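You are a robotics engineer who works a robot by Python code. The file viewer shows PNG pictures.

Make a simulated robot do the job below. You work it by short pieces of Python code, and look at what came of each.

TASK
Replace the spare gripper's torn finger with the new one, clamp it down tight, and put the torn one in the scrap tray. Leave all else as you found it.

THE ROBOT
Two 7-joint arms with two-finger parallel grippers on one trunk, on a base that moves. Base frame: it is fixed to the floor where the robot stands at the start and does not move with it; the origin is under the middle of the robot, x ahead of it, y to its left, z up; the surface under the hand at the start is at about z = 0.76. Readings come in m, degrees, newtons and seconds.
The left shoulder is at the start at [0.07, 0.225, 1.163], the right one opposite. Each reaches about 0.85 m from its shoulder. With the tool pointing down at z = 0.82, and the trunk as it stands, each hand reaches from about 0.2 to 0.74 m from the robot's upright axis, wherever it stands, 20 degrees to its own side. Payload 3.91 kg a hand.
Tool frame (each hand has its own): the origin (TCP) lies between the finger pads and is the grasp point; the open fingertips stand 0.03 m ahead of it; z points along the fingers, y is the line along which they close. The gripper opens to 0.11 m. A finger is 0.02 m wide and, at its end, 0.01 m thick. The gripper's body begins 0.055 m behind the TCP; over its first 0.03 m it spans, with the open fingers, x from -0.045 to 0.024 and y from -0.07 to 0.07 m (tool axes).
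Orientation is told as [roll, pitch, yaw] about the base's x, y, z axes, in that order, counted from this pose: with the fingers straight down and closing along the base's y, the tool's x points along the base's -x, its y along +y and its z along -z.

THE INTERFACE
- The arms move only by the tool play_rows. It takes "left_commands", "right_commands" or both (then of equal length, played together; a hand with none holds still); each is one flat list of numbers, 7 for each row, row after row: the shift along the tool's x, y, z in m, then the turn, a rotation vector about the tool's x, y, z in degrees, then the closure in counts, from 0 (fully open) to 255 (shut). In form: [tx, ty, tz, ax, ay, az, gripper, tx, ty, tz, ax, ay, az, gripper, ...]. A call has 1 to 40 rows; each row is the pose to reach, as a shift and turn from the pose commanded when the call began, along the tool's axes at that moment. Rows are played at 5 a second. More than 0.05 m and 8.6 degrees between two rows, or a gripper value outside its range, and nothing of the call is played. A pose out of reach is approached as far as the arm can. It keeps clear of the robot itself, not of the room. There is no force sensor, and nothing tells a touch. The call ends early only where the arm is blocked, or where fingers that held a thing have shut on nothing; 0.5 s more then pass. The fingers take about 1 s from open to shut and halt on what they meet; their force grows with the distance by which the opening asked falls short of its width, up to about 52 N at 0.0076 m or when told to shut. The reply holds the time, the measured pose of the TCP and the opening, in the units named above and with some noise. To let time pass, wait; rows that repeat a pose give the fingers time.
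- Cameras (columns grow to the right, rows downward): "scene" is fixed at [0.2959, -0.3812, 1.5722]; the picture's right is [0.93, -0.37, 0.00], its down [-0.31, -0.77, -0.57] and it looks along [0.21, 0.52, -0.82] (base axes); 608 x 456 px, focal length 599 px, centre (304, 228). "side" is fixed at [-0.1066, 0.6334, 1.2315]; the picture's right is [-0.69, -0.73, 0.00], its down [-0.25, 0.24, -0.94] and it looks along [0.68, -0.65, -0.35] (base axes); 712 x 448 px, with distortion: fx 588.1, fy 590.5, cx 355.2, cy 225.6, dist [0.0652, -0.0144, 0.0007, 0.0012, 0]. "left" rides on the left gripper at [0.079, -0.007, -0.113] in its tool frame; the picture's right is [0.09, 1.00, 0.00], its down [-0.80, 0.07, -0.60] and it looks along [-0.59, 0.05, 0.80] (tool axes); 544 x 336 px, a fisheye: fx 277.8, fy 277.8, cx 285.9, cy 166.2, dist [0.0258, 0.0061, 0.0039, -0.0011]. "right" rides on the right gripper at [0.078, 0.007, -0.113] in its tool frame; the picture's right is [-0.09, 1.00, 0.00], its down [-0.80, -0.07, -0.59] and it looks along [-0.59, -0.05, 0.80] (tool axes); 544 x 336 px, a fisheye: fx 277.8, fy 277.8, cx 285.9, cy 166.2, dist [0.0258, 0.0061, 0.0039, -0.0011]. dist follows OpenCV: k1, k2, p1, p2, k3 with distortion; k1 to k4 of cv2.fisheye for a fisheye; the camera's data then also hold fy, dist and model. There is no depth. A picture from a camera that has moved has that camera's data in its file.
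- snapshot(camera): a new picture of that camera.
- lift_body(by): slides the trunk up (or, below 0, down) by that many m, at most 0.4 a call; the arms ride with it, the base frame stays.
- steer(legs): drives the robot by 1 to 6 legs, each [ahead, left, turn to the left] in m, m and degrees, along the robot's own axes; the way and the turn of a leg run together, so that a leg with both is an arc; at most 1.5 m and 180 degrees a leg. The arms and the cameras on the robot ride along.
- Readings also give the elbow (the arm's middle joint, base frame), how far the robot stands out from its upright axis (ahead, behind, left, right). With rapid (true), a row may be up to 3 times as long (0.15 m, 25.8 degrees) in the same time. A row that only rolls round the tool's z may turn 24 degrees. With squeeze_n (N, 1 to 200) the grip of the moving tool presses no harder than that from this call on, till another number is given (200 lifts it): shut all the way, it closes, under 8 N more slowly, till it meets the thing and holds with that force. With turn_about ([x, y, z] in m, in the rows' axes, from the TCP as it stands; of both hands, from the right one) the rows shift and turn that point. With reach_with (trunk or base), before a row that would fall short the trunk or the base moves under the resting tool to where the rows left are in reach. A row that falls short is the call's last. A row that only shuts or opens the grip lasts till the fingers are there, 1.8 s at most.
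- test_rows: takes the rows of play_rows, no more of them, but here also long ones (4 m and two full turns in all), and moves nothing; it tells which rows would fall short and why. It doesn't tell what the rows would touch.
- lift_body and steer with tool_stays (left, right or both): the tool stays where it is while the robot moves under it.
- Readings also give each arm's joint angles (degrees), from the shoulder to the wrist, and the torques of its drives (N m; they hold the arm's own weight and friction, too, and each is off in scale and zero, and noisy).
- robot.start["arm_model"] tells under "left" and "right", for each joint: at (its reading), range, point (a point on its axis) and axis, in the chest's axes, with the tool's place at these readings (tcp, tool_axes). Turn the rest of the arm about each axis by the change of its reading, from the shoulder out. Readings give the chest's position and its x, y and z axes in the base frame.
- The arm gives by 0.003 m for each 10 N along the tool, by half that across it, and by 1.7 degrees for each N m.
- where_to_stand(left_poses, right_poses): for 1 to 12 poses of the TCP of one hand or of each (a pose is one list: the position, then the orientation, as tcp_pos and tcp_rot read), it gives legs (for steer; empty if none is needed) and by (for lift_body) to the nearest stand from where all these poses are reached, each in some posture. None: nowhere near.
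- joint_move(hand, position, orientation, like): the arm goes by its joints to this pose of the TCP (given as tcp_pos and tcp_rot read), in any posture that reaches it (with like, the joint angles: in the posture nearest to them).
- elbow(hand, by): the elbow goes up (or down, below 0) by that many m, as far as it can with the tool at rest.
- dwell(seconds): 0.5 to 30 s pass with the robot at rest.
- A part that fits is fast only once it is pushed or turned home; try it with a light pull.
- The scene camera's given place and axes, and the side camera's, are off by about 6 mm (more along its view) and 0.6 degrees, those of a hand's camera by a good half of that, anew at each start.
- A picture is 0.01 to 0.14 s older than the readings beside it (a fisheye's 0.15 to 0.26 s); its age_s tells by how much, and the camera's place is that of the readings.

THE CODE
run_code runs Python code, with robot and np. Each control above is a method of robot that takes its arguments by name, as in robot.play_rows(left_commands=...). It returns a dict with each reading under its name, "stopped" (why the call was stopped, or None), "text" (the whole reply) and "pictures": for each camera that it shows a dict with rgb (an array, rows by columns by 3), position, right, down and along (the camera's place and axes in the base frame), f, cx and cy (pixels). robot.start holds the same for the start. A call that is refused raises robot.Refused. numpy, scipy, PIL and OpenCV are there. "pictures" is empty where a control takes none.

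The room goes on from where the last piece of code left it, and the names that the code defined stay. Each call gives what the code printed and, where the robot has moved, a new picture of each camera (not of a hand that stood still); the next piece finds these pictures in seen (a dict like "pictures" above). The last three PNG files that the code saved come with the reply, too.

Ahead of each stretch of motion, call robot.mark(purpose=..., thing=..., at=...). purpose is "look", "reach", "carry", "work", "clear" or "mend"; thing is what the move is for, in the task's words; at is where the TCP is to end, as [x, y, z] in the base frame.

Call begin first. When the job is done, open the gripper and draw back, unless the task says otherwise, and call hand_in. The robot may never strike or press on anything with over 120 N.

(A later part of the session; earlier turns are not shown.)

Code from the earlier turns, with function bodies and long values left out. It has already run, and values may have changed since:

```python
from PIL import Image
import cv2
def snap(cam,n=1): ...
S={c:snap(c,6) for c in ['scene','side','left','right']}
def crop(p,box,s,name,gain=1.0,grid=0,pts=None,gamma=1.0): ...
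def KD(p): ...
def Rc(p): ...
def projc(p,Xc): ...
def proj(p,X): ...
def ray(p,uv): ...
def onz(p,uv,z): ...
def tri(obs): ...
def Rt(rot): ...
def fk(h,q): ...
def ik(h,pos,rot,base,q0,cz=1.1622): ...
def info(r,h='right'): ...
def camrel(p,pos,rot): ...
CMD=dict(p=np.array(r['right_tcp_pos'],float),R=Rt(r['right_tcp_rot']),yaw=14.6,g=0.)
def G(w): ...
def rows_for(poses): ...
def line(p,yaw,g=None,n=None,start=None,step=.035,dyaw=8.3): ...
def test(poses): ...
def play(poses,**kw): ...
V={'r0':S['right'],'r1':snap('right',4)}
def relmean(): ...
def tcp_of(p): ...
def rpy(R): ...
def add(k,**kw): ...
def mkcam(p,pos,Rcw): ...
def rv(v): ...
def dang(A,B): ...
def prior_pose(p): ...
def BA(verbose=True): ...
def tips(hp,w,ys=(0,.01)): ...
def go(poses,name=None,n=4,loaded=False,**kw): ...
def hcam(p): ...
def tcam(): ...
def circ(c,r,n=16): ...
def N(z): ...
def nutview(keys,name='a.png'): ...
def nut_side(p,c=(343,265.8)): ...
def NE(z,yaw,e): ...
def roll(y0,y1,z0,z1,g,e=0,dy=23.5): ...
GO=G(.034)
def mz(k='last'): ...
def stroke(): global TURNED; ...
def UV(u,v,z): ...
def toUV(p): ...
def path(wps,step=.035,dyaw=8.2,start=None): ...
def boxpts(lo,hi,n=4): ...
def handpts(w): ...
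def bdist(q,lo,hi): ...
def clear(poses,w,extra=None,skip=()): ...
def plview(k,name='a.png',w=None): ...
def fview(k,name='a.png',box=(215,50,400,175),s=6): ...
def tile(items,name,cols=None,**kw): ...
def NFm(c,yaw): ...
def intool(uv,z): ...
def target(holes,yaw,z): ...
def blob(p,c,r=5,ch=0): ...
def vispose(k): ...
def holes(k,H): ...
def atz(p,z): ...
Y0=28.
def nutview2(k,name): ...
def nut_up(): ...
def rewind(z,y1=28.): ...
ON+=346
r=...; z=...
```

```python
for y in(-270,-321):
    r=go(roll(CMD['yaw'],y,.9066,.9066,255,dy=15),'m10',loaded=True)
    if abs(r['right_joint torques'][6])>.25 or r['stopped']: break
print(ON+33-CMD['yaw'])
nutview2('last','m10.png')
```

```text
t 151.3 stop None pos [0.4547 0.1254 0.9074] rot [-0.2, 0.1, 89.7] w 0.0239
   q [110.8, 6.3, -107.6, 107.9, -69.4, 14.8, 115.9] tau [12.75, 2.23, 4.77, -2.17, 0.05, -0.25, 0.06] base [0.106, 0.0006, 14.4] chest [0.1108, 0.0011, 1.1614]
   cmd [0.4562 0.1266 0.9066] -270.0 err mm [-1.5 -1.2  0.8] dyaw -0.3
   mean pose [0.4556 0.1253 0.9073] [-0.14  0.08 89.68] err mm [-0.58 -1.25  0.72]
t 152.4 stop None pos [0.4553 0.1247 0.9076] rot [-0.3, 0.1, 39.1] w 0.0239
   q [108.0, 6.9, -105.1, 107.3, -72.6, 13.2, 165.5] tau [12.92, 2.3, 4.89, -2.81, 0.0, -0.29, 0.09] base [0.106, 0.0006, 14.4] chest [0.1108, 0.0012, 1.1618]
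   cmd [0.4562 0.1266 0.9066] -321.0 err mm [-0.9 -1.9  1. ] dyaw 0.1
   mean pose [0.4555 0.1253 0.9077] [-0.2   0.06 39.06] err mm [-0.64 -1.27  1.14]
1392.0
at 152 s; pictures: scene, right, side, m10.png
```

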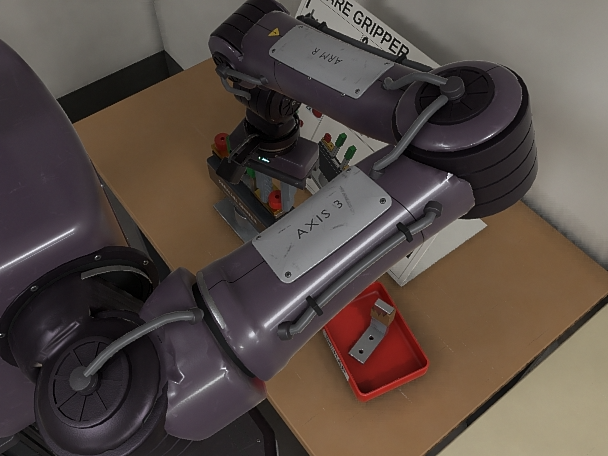

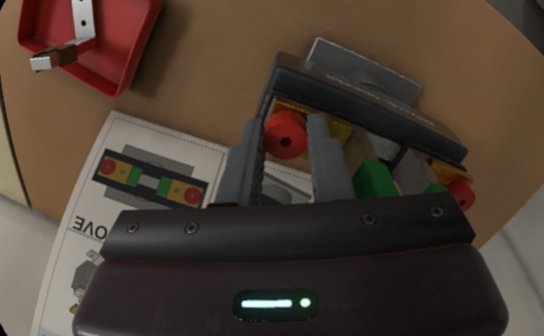

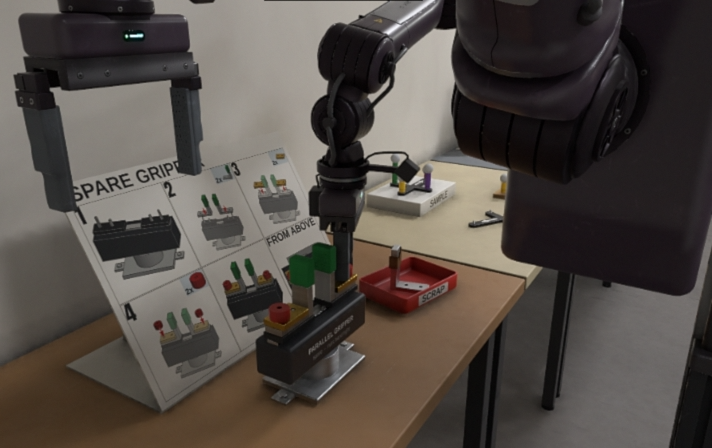

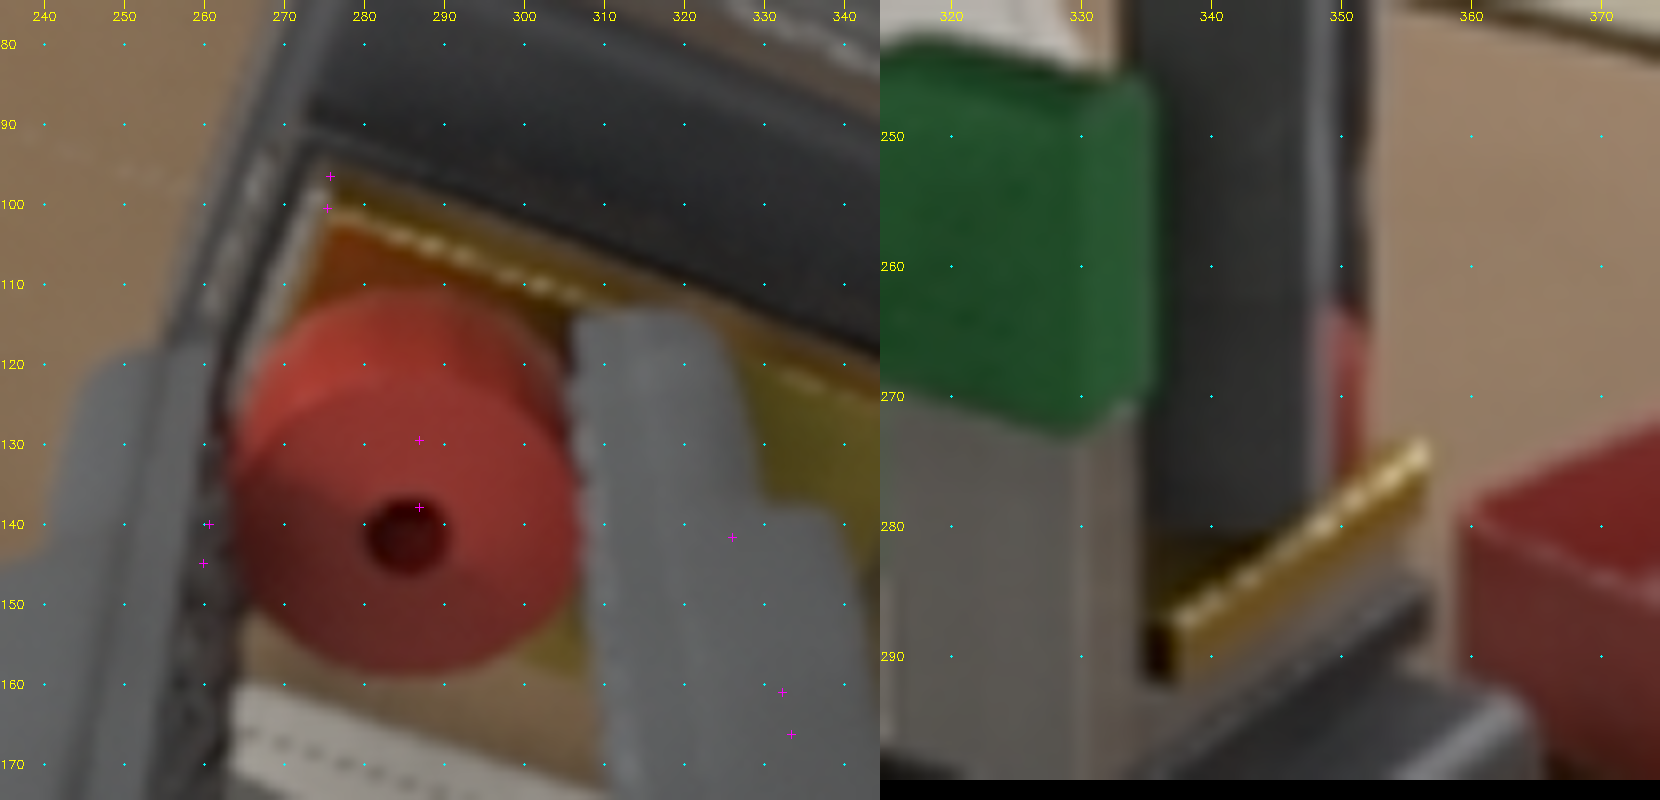

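```python
ON=1392
z=.9068
rewind(z,-150.)
r=go([(CMD['p'],-150,255)]+roll(-150,-175,z,z,255,dy=9),'k0',loaded=True)
while abs(r['right_joint torques'][6]-.07)<.15 and not r['stopped'] and CMD['yaw']>-300:
    r=go(roll(CMD['yaw'],CMD['yaw']-20,z,z,255,dy=7),'k1',loaded=True)
print(ON-150-CMD['yaw'])
nutview2('last','k1.png')
```

```text
t 155.1 stop None pos [0.4554 0.126  0.9074] rot [0.1, 0.0, -149.9] w 0.0341
   q [128.0, -0.7, -122.9, 111.3, -46.3, 24.4, 4.7] tau [11.53, 4.36, 3.42, -3.6, -0.03, -0.01, 0.1] base [0.106, 0.0006, 14.4] chest [0.1109, 0.0015, 1.1614]
   cmd [0.4562 0.1266 0.9068] -150.0 err mm [-0.8 -0.6  0.6] dyaw 0.1
   mean pose [0.4559 0.126  0.9078] [   0.12    0.   -149.85] err mm [-0.28 -0.57  0.99]
t 156.7 stop None pos [0.4546 0.1264 0.9071] rot [0.2, 0.0, -175.4] w 0.0245
   q [124.7, 1.0, -120.2, 110.5, -51.0, 22.9, 27.9] tau [11.71, 5.03, 3.31, -2.85, -0.48, 0.12, 0.11] base [0.106, 0.0006, 14.4] chest [0.1107, 0.0018, 1.1626]
   cmd [0.4562 0.1266 0.9068] -175.0 err mm [-1.6 -0.2  0.3] dyaw -0.4
   mean pose [0.4559 0.1258 0.9069] [   0.16   -0.02 -175.34] err mm [-0.27 -0.77  0.12]
t 157.6 stop None pos [0.4546 0.1265 0.907 ] rot [0.1, -0.2, 165.0] w 0.0245
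   q [122.3, 2.0, -118.3, 110.0, -54.1, 21.7, 46.3] tau [11.96, 4.44, 3.6, -3.58, -0.51, -0.2, 0.18] base [0.106, 0.0006, 14.4] chest [0.1093, 0.0017, 1.1633]
   cmd [0.4562 0.1266 0.9068] -195.0 err mm [-1.6 -0.1  0.2] dyaw 0.0
   mean pose [0.456  0.1266 0.9072] [  0.06  -0.18 164.96] err mm [-0.15  0.07  0.41]
t 158.4 stop None pos [0.4547 0.1266 0.907 ] rot [0.0, -0.1, 145.7] w 0.0245
   q [119.4, 3.3, -115.6, 109.5, -58.1, 20.1, 64.1] tau [12.95, 4.06, 4.5, -3.81, -0.42, -0.14, 0.34] base [0.106, 0.0006, 14.4] chest [0.1098, 0.0016, 1.1632]
   cmd [0.4562 0.1266 0.9068] -215.0 err mm [-1.5  0.   0.2] dyaw 0.7
   mean pose [0.4557 0.1265 0.9069] [  0.07  -0.11 145.65] err mm [-0.51 -0.1   0.12]
1457.0
at 158 s; pictures: scene, right, side, k1.png
```

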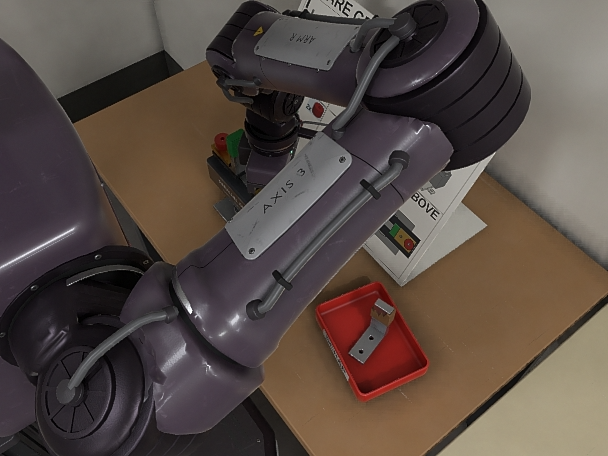

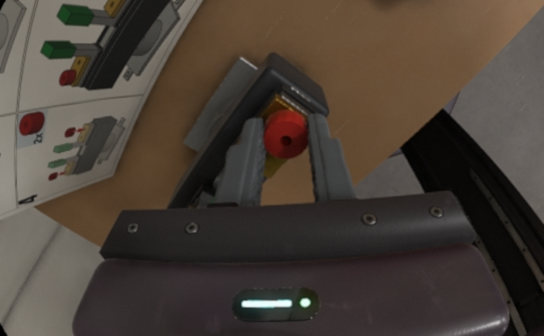

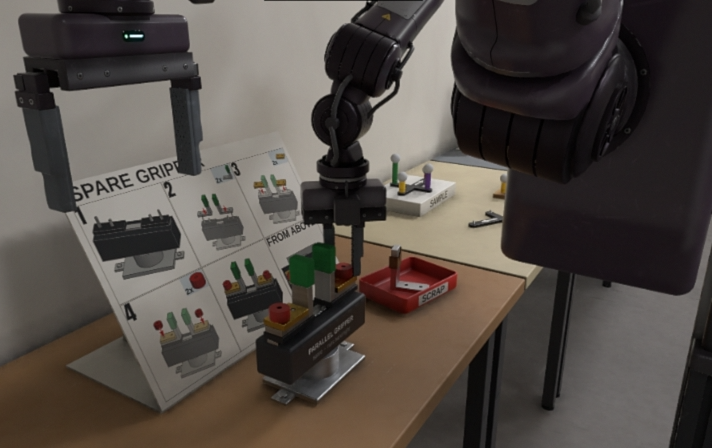

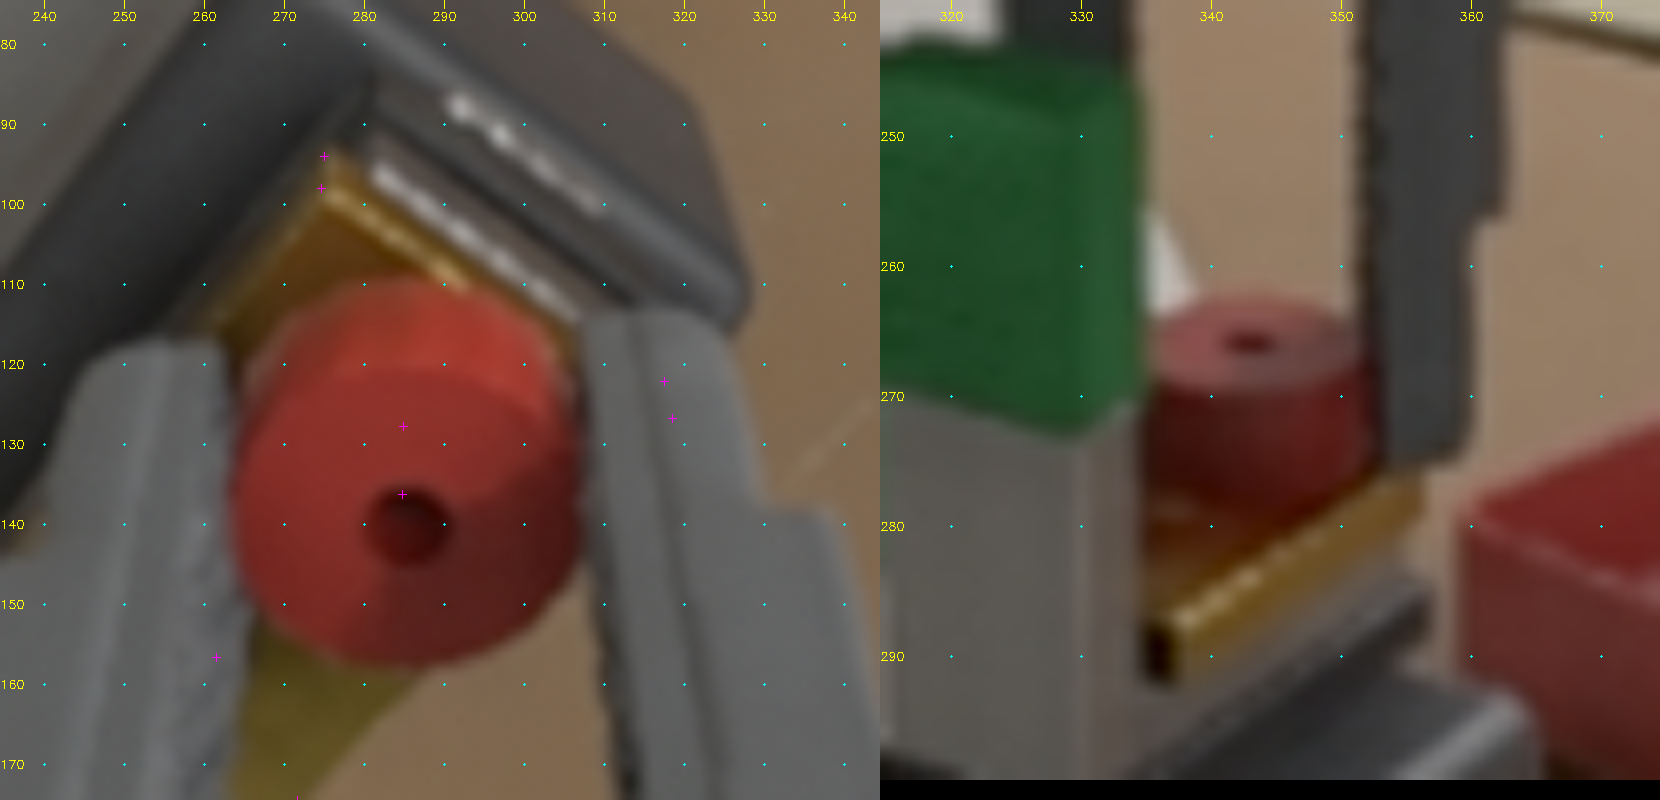

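```python
for i in range(2):
    r=go(roll(CMD['yaw'],CMD['yaw']-10,z,z,255,dy=4),'k%d'%(i+2),loaded=True)
    if r['right_joint torques'][6]>.8 or r['stopped']: break
nut_up()
tile([(V[k],(250,100,320,170),9) for k in('k1','k2','last')],'k3.png',gamma=.7,grid=10)
```

```text
t 159.3 stop None pos [0.4561 0.1258 0.9076] rot [0.2, -0.1, 135.3] w 0.0243
   q [118.8, 3.6, -115.1, 109.3, -59.1, 19.8, 73.9] tau [12.84, 3.89, 4.82, -4.08, 0.02, -0.14, 0.26] base [0.106, 0.0006, 14.4] chest [0.1095, 0.0016, 1.163]
   cmd [0.4562 0.1266 0.9068] -225.0 err mm [-0.1 -0.8  0.8] dyaw 0.3
   mean pose [0.4571 0.1255 0.9068] [  0.22  -0.08 135.27] err mm [ 0.93 -1.09 -0.02]
t 160.3 stop None pos [0.4557 0.1261 0.9076] rot [0.1, 0.0, 125.6] w 0.0241
   q [117.3, 4.2, -113.8, 109.0, -61.0, 19.0, 82.9] tau [12.9, 4.52, 5.15, -4.17, -0.1, 0.0, 0.41] base [0.106, 0.0006, 14.4] chest [0.1097, 0.0015, 1.163]
   cmd [0.4562 0.1266 0.9068] -235.0 err mm [-0.5 -0.5  0.8] dyaw 0.6
   mean pose [0.4562 0.1259 0.907 ] [  0.16  -0.01 125.63] err mm [-0.01 -0.64  0.21]
nut above first seat mm -0.12 (np.float64(342.98), np.float64(265.84))
at 160 s; pictures: scene, right, side, k3.png
```

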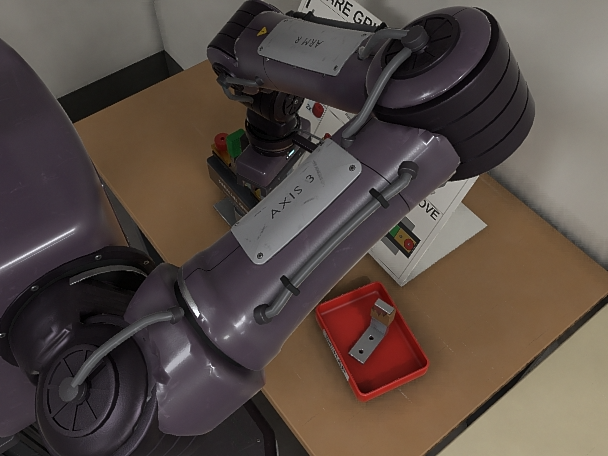

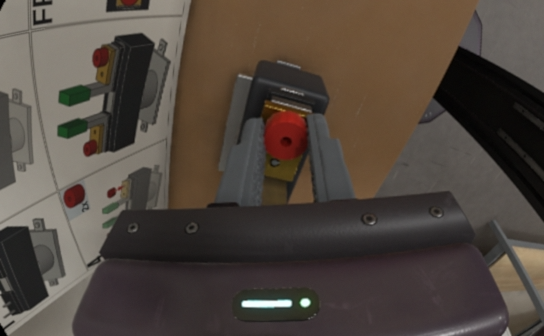

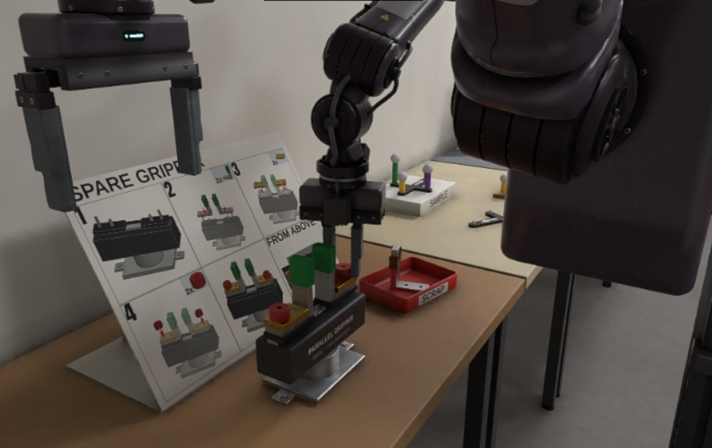

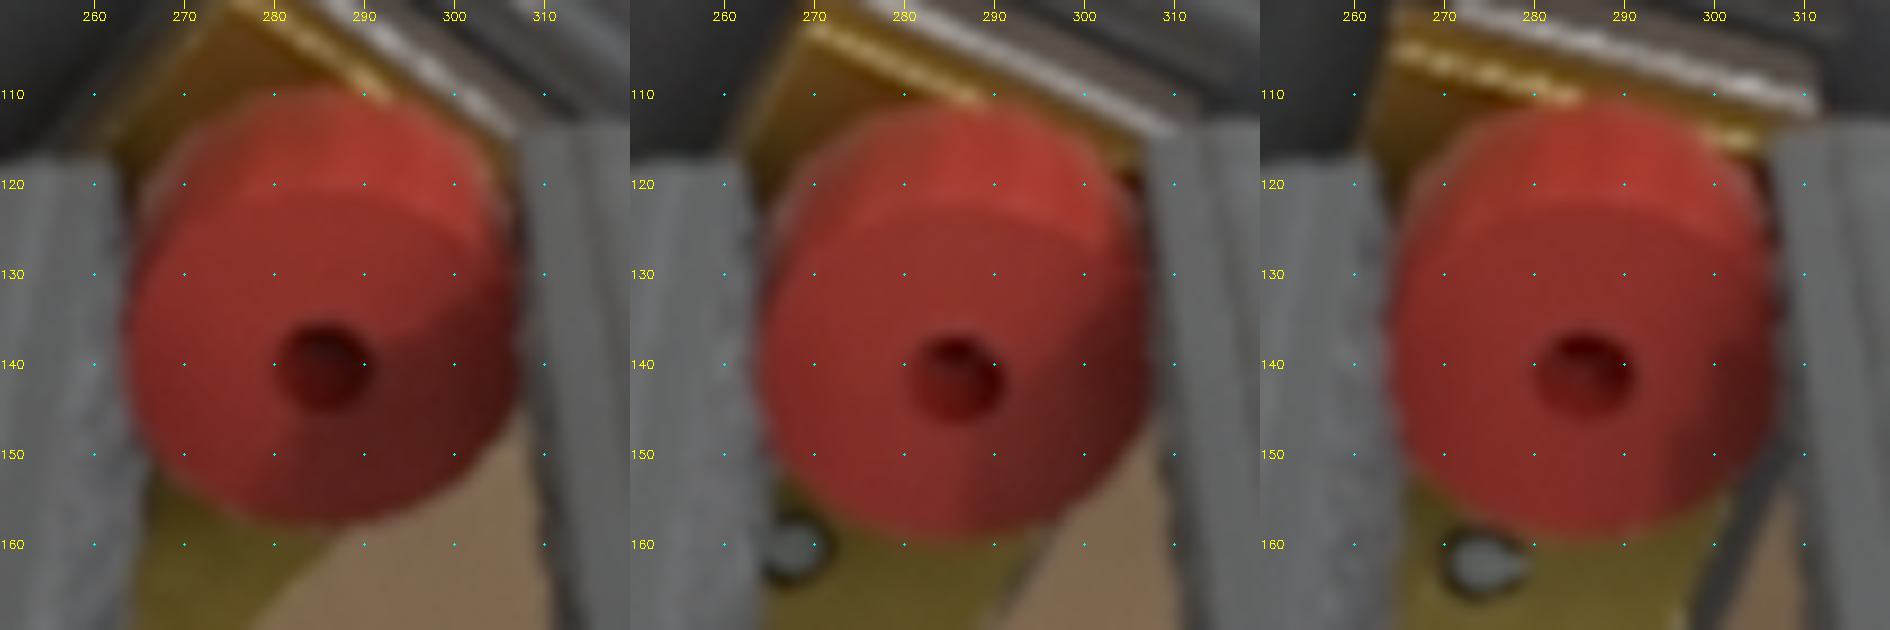

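```python
from scipy.ndimage import map_coordinates,gaussian_filter1d
def unwrap(k):
    p=V[k];c=intool(blob(p,(285.4,141),7),.0187);a=np.radians(np.arange(-75,75.1,.5));rows=[]
    for zz in np.linspace(.0215,.030,12):
        uv=proj(tcam(),np.c_[c[0]+.013*np.cos(a),c[1]+.013*np.sin(a),np.full(len(a),zz)])
        rows.append(map_coordinates(p['rgb']@[.3,.59,.11],[uv[:,1],uv[:,0]],order=3))
    return np.degrees(a),np.mean(rows,0)
V['k3b']=dict(V['k3'],rgb=snap('right',16)['rgb'])
keys=['n1','n2','n3','m9','m10','k0','k1','k2','k3','k3b']
im=np.full((len(keys)*110,1300,3),255,np.uint8)
for j,k in enumerate(keys):
    a,v=unwrap(k);g=np.abs(gaussian_filter1d(v,2,order=1));g2=g-gaussian_filter1d(g,16)
    sel=np.abs(a)<55
    sp={n:np.sum(g2[sel]*np.exp(1j*n*np.radians(a[sel]))) for n in(12,16,18,20,24,32)}
    print(k,V[k]['w'],round(V[k]['cmd']['yaw']),{n:(round(abs(s),1),round(np.degrees(np.angle(s))/n,1)) for n,s in sp.items()})
    cv2.polylines(im,[np.int32(np.c_[650+a*8,j*110+100-g*200])],False,(0,0,0));cv2.putText(im,k,(0,j*110+50),0,.6,(255,0,0))
for t in range(-75,76,15): cv2.line(im,(650+t*8,0),(650+t*8,2000),(200,200,255),1)
Image.fromarray(im).save('fac.png')
```

```text
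n1 0.0247 -315 {12: (np.float64(1.2), np.float64(10.0)), 16: (np.float64(8.3), np.float64(8.7)), 18: (np.float64(7.7), np.float64(-7.8)), 20: (np.float64(6.5), np.float64(-6.0)), 24: (np.float64(7.2), np.float64(3.6)), 32: (np.float64(0.3), np.float64(0.2))}
n2 0.0247 -195 {12: (np.float64(10.6), np.float64(8.1)), 16: (np.float64(6.0), np.float64(2.4)), 18: (np.float64(14.1), np.float64(4.4)), 20: (np.float64(11.6), np.float64(6.3)), 24: (np.float64(6.3), np.float64(-1.4)), 32: (np.float64(2.2), np.float64(-5.1))}
n3 0.0247 15 {12: (np.float64(3.7), np.float64(-14.3)), 16: (np.float64(10.6), np.float64(7.1)), 18: (np.float64(7.7), np.float64(7.2)), 20: (np.float64(6.4), np.float64(6.2)), 24: (np.float64(4.6), np.float64(1.8)), 32: (np.float64(3.5), np.float64(-2.5))}
m9 0.0239 -200 {12: (np.float64(10.5), np.float64(-11.2)), 16: (np.float64(8.6), np.float64(-3.7)), 18: (np.float64(1.8), np.float64(-4.1)), 20: (np.float64(11.2), np.float64(-7.0)), 24: (np.float64(6.8), np.float64(-1.7)), 32: (np.float64(3.1), np.float64(-3.5))}
m10 0.0239 -321 {12: (np.float64(1.0), np.float64(0.8)), 16: (np.float64(14.3), np.float64(-4.6)), 18: (np.float64(8.8), np.float64(-1.8)), 20: (np.float64(3.5), np.float64(-0.1)), 24: (np.float64(4.9), np.float64(-7.4)), 32: (np.float64(1.9), np.float64(-2.9))}
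k0 0.0245 -175 {12: (np.float64(9.3), np.float64(4.4)), 16: (np.float64(7.2), np.float64(10.8)), 18: (np.float64(3.3), np.float64(7.3)), 20: (np.float64(3.8), np.float64(5.8)), 24: (np.float64(10.8), np.float64(-4.7)), 32: (np.float64(6.7), np.float64(-3.4))}
k1 0.0245 -215 {12: (np.float64(7.4), np.float64(-1.9)), 16: (np.float64(13.8), np.float64(5.0)), 18: (np.float64(1.6), np.float64(6.7)), 20: (np.float64(10.6), np.float64(-1.1)), 24: (np.float64(6.6), np.float64(6.9)), 32: (np.float64(3.4), np.float64(4.2))}
k2 0.0243 -225 {12: (np.float64(9.6), np.float64(-7.6)), 16: (np.float64(5.8), np.float64(0.7)), 18: (np.float64(5.1), np.float64(-8.8)), 20: (np.float64(11.4), np.float64(-5.3)), 24: (np.float64(2.3), np.float64(1.6)), 32: (np.float64(2.5), np.float64(-3.3))}
k3 0.0241 -235 {12: (np.float64(1.4), np.float64(0.7)), 16: (np.float64(8.0), np.float64(-10.2)), 18: (np.float64(4.2), np.float64(9.7)), 20: (np.float64(0.7), np.float64(6.5)), 24: (np.float64(0.4), np.float64(-3.3)), 32: (np.float64(6.9), np.float64(0.2))}
k3b 0.0241 -235 {12: (np.float64(1.6), np.float64(1.8)), 16: (np.float64(8.6), np.float64(-10.0)), 18: (np.float64(3.6), np.float64(9.4)), 20: (np.float64(1.2), np.float64(4.8)), 24: (np.float64(0.6), np.float64(-1.4)), 32: (np.float64(8.6), np.float64(0.1))}
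at 160 s; pictures: fac.png
```

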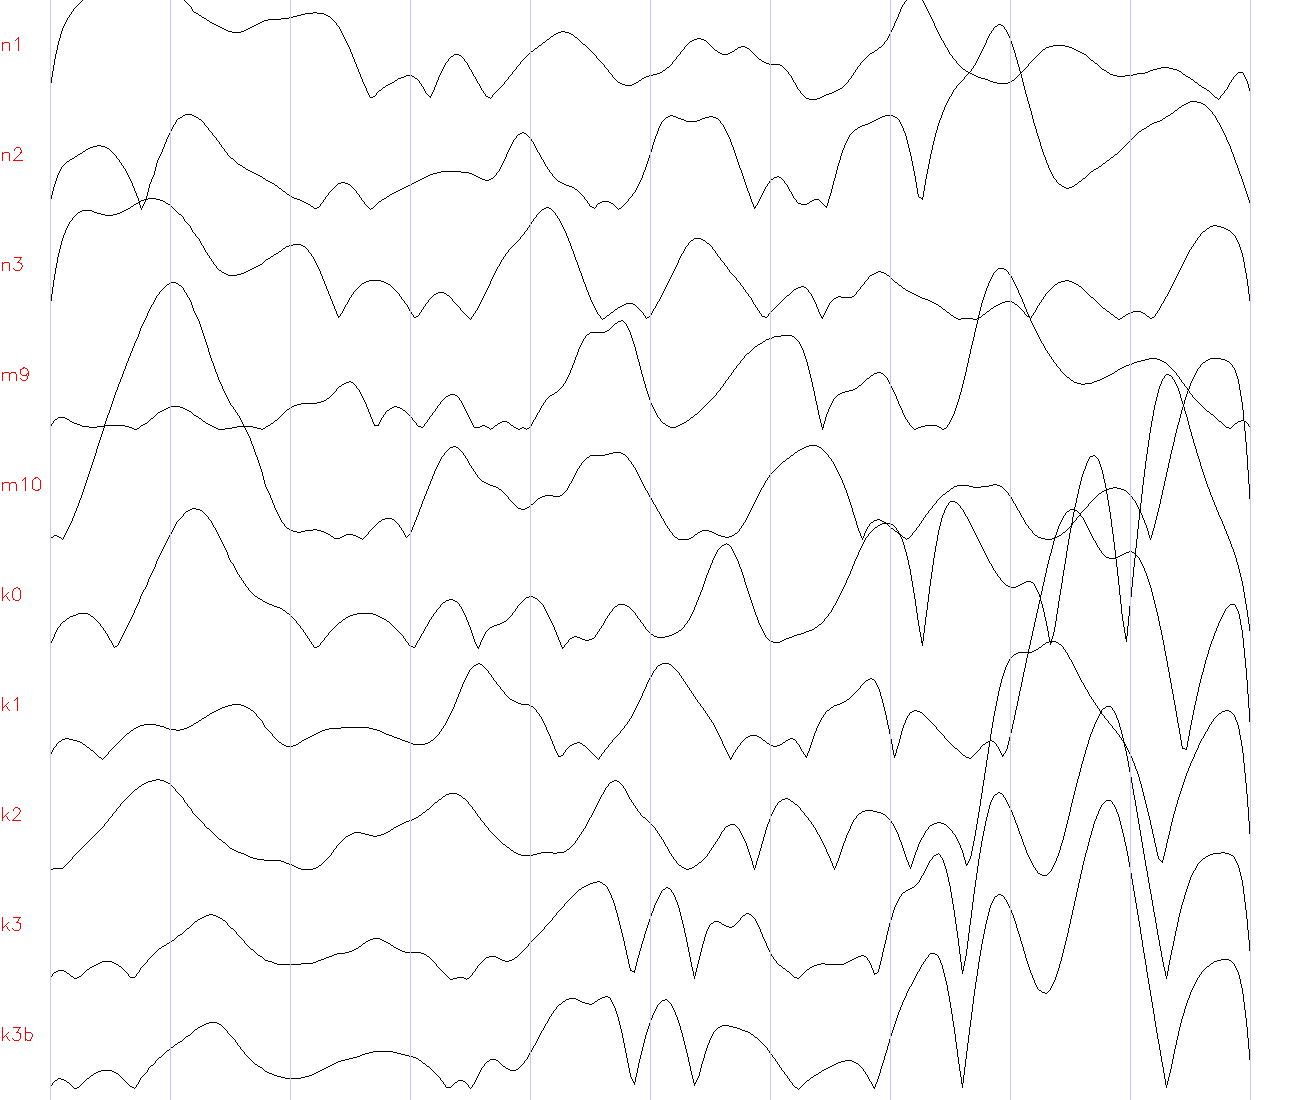

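```python
def phase(k,show=True):
    p=V[k];c=intool(blob(p,(285.4,141),7),.0187);I=p['rgb'].astype(float)
    out=[];AA=[];RR=[]
    for a0,a1,zz in((-55,55,.0325),(120,240,.0187)):
        a=np.radians(np.arange(a0,a1+.1,1.));rr=np.linspace(.0108,.0152,45);R=[]
        for t in a:
            uv=proj(tcam(),np.c_[c[0]+rr*np.cos(t),c[1]+rr*np.sin(t),np.full(len(rr),zz)])
            v=np.array([map_coordinates(I[90:190,240:330,ch],[uv[:,1]-90,uv[:,0]-240],order=3) for ch in range(3)]).T
            d=v[:5].mean(0)-v[-5:].mean(0);s=(v-v[-5:].mean(0))@d/(d@d);R.append(s.mean()*4.4)
        R=np.array(R);R=R-np.polyval(np.polyfit(a-a.mean(),R,4),a-a.mean());AA+=list(a);RR+=list(R)
        s=np.mean(R*np.exp(16j*a))*2;out.append((round(abs(s),3),round(np.degrees(np.angle(s))/16,1)))
    AA=np.array(AA);RR=np.array(RR);s=np.mean(RR*np.exp(16j*AA))*2
    print(k,round(V[k]['cmd']['yaw']),V[k]['w'],[(float(x),float(y)) for x,y in out],'all',round(abs(s),3),round(np.degrees(np.angle(s))/16,1))
for k in['n0','n1','n2','n3','n4','m9','m10','k0','k1','k2','k3','k3b']: phase(k)
```

```text
n0 -315 0.0356 [(0.175, 9.8), (0.03, 4.8)] all 0.088 9.2
n1 -315 0.0247 [(0.11, 9.0), (0.071, 8.0)] all 0.089 8.5
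n2 -195 0.0247 [(0.114, 1.9), (0.084, -2.2)] all 0.082 0.1
n3 15 0.0247 [(0.127, 6.3), (0.122, 11.0)] all 0.099 8.7
n4 31 0.0247 [(0.083, 4.4), (0.068, 9.9)] all 0.054 6.9
m9 -200 0.0239 [(0.084, -10.4), (0.034, -7.4)] all 0.054 -9.5
m10 -321 0.0239 [(0.122, -5.1), (0.11, 4.3)] all 0.03 -0.5
k0 -175 0.0245 [(0.187, 2.9), (0.018, -3.2)] all 0.089 2.5
k1 -215 0.0245 [(0.08, -9.4), (0.388, 10.0)] all 0.229 10.5
k2 -225 0.0243 [(0.059, -2.4), (0.233, 4.1)] all 0.118 3.2
k3 -235 0.0241 [(0.134, 4.5), (0.108, -7.9)] all 0.02 8.1
k3b -235 0.0241 [(0.124, 4.3), (0.115, -8.0)] all 0.018 9.5
at 160 s; pictures: none, as the robot has not moved
```

```python
for i,dy in enumerate((22.5,22.5)):
    r=go(roll(CMD['yaw'],CMD['yaw']-dy,z,z,255,dy=7.5),'k%d'%(i+4),n=10,loaded=True)
    if r['right_joint torques'][6]>.8 or r['stopped']: break
def strip(k):
    p=V[k];a=p['rgb'][105:130,258:313]@[.3,.59,.11];a=a-cv2.GaussianBlur(a,(0,0),3)
    return cv2.resize(np.clip(128+a*22,0,255).astype(np.uint8),None,fx=9,fy=9,interpolation=cv2.INTER_CUBIC)
ks=['k0','k1','k2','k3b','k4','last']
Image.fromarray(np.hstack([np.vstack([strip(k) for k in ks[:3]]),np.vstack([strip(k) for k in ks[3:]])])).save('st.png')
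print([blob(V[k],(285.4,141),7) for k in ks])
nutview2('last','k5.png')
```

```text
t 161.2 stop None pos [0.4553 0.1257 0.9063] rot [0.1, 0.0, 103.2] w 0.0246
   q [114.9, 5.1, -111.5, 108.7, -64.1, 17.5, 104.3] tau [13.2, 4.35, 4.66, -3.16, -0.31, -0.22, 0.46] base [0.106, 0.0006, 14.4] chest [0.1098, 0.0018, 1.1628]
   cmd [0.4562 0.1266 0.9068] -257.5 err mm [-0.9 -0.9 -0.5] dyaw 0.7
   mean pose [0.4559 0.1257 0.9072] [  0.15   0.03 103.17] err mm [-0.28 -0.85  0.35]
t 162.1 stop None pos [0.4553 0.1252 0.9062] rot [0.0, 0.2, 81.0] w 0.0242
   q [111.8, 6.1, -108.6, 108.1, -68.0, 15.6, 124.9] tau [12.22, 3.32, 4.67, -3.01, -0.26, -0.14, 0.55] base [0.106, 0.0006, 14.4] chest [0.1096, 0.0016, 1.1628]
   cmd [0.4562 0.1266 0.9068] -280.0 err mm [-0.9 -1.4 -0.6] dyaw 1.0
   mean pose [0.4555 0.1254 0.9061] [ 0.07  0.2  81.03] err mm [-0.64 -1.21 -0.74]
[array([285.4678, 140.03  ]), array([287.1166, 141.1852]), array([287.1701, 141.7288]), array([286.3539, 140.6374]), array([285.773 , 139.8767]), array([285.0208, 140.4868])]
at 162 s; pictures: scene, right, side, st.png, k5.png
```

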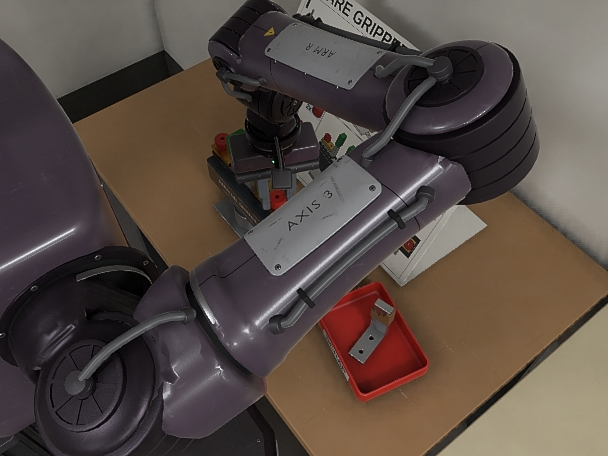

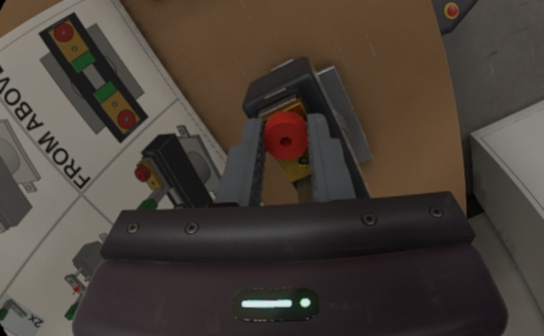

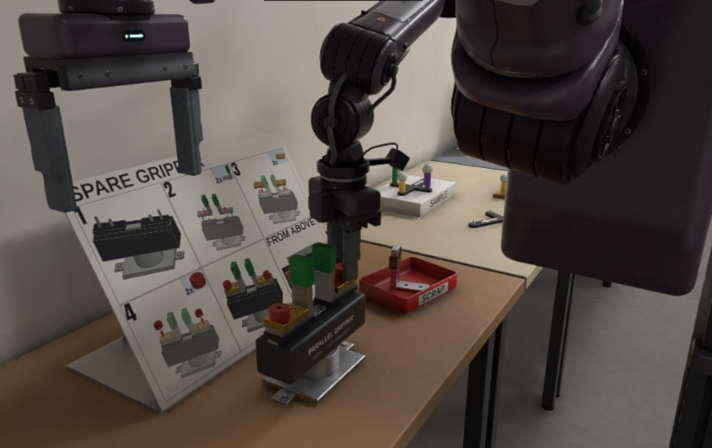

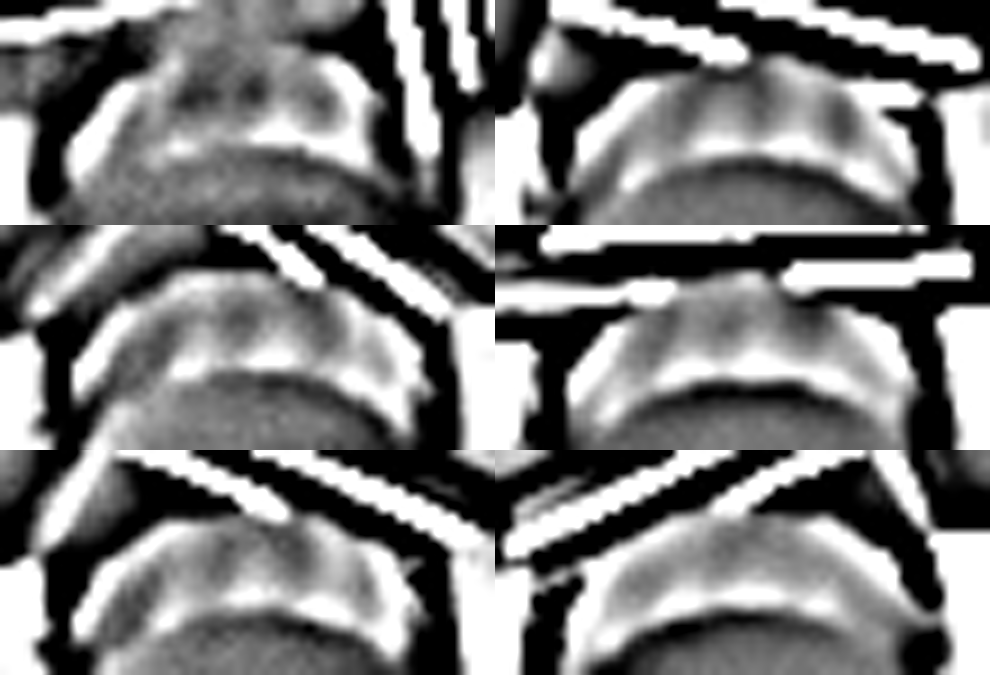

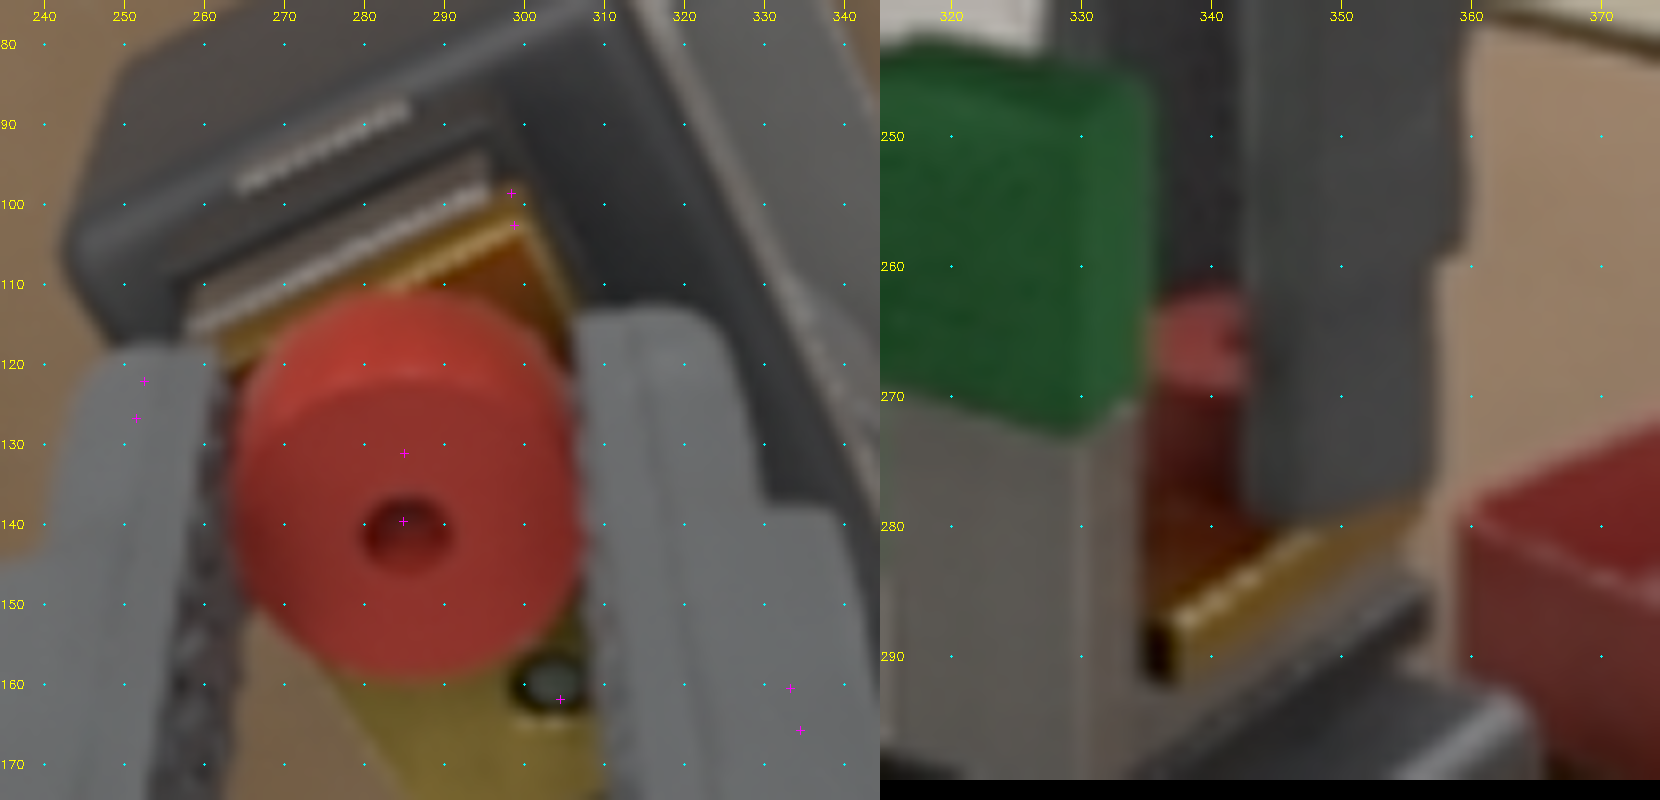

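```python
r=go(roll(CMD['yaw'],CMD['yaw']-33.75,z,z,255,dy=7),'k6',n=10,loaded=True)
t6=r['right_joint torques'][6]
r=go([(N(z+.002),CMD['yaw']+.8,255),(N(z+.004),CMD['yaw']+.8,255)],'k7',n=10,loaded=True)
nutview2('k7','k7.png')
ks=['n1','k5','k6','k7']
Image.fromarray(np.hstack([np.vstack([strip(k) for k in ks[:2]]),np.vstack([strip(k) for k in ks[2:]])])).save('st.png')
```

```text
t 163.4 stop None pos [0.4554 0.1255 0.906 ] rot [0.1, 0.1, 47.3] w 0.0243
   q [108.8, 7.0, -106.0, 107.6, -71.3, 13.6, 157.6] tau [12.0, 3.38, 4.23, -1.66, -0.74, 0.27, 0.53] base [0.106, 0.0006, 14.4] chest [0.1097, 0.0017, 1.1633]
   cmd [0.4562 0.1266 0.9068] -313.8 err mm [-0.8 -1.1 -0.8] dyaw 1.0
   mean pose [0.4565 0.1256 0.9062] [ 0.1   0.05 47.25] err mm [ 0.36 -0.92 -0.56]
t 164.1 stop None pos [0.4554 0.1255 0.906 ] rot [0.1, 0.0, 47.1] w 0.0242
   q [108.8, 7.0, -105.8, 107.7, -71.4, 13.6, 157.8] tau [16.63, 4.14, 7.3, -2.94, -0.71, 0.07, 0.08] base [0.106, 0.0006, 14.4] chest [0.1113, 0.0019, 1.164]
   cmd [0.4562 0.1266 0.9108] -313.0 err mm [-0.8 -1.1 -4.8] dyaw 0.0
   mean pose [0.4557 0.1254 0.9065] [ 0.15  0.05 47.09] err mm [-0.47 -1.13 -4.33]
at 164 s; pictures: scene, right, side, k7.png, st.png
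```

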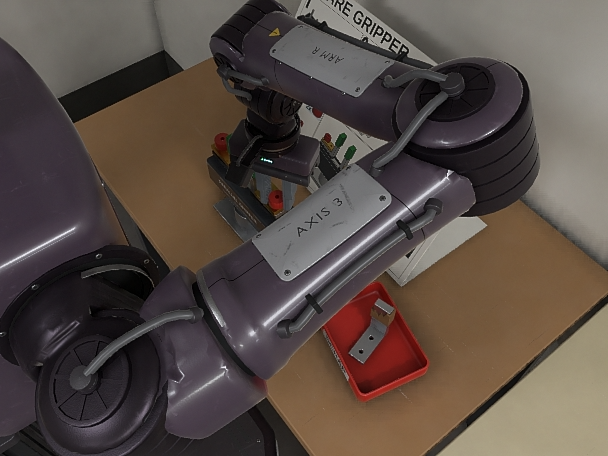

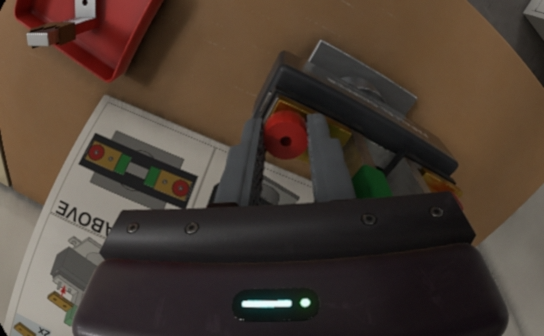

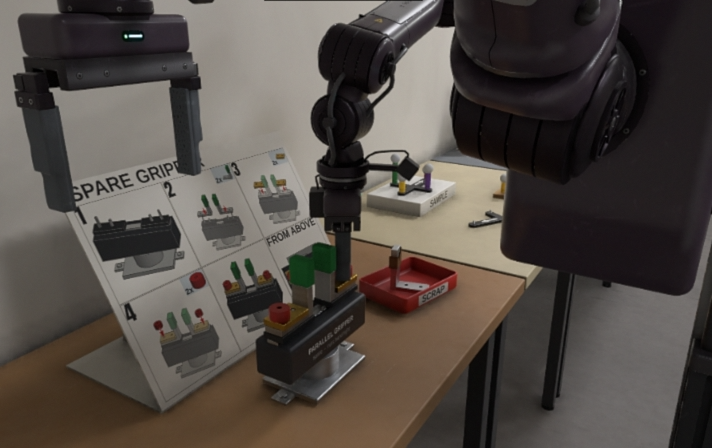

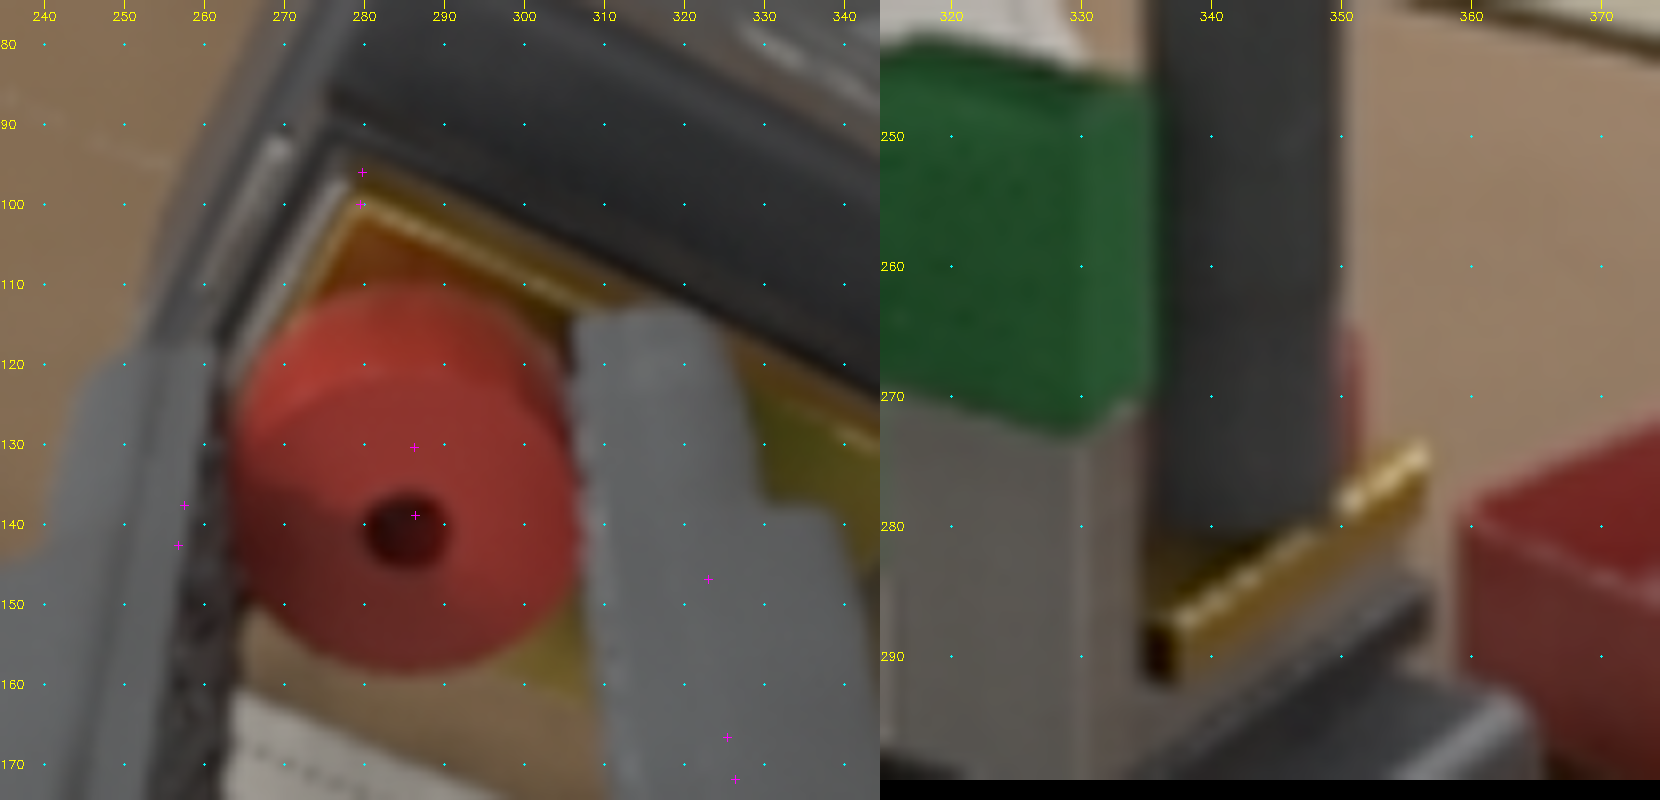

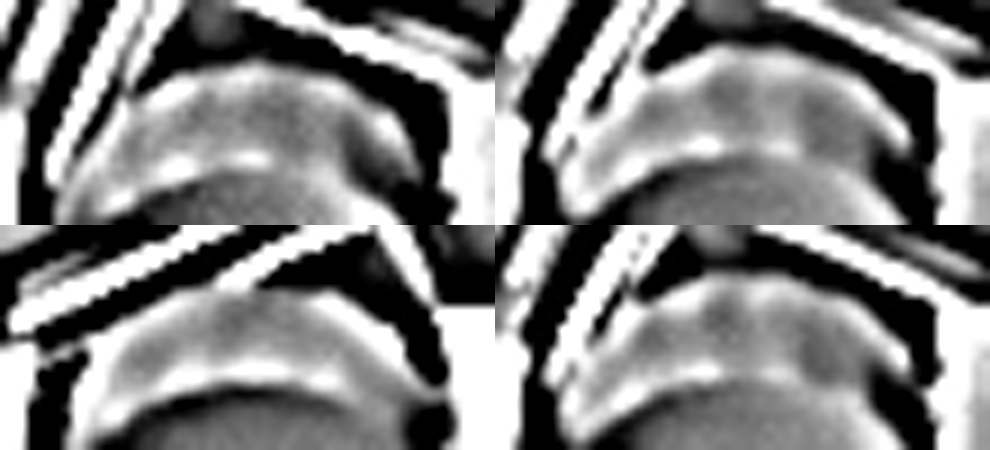

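```python
y=CMD['yaw']
END=np.array([.47,-.02,1.06])
robot.mark(purpose='clear',thing='spare gripper',at=list(END))
pa=[(N(z),y,255),(N(z),y,GO)]
pb=path([(UV(-.002,0,.935),y,GO,.02),(UV(-.03,0,1.0),y,G(.05)),(END,y,0)],start=pa[-1])
clear(pb[:4],.04);test(pa+pb)
r=go(pa+pb,'e0')
E={c:snap(c,8) for c in('scene','side','left')}
print('nut start',nut_side(S['side']),'now',nut_side(E['side']))
tile([(S['side'],(255,235,375,345),8),(E['side'],(255,235,375,345),8)],'e1.png',gamma=.7)
tile([(S['left1'],(45,25,180,95),7),(E['left'],(45,25,180,95),7),(S['scene'],(195,120,330,240),7),(E['scene'],(195,120,330,240),7)],'e2.png',cols=2,gamma=.7)
```

```text
4 rows {'spare': (0.0391, 'fing', 0), 'stack': (0.0201, 'fing', 0), 'stud': (0.0177, 'fing', 0), 'upR': (0.005, 'fing', 0), 'upL': (0.0443, 'body', 0), 'tray': (0.1505, 'fing', 0), 'board': (0.1334, 'fing', 0)}
every row is in reach
t 167.0 stop None pos [ 0.4703 -0.0207  1.058 ] rot [0.2, 0.0, 47.2] w 0.1093
   q [142.0, 35.7, -110.4, 128.5, -72.6, 39.4, 148.7] tau [9.06, -1.7, 3.32, -4.68, -0.15, 0.13, 0.03] base [0.106, 0.0006, 14.4] chest [0.1105, -0.0005, 1.1623]
   cmd [ 0.47 -0.02  1.06] -312.9 err mm [ 0.3 -0.7 -2. ] dyaw 0.1
   mean pose [ 0.4707 -0.0205  1.0571] [ 0.19  0.05 47.2 ] err mm [ 0.67 -0.51 -2.93]
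nut start (np.float64(342.94), np.float64(265.71)) now (np.float64(342.96), np.float64(265.71))
at 167 s; pictures: scene, right, side, e1.png, e2.png
```

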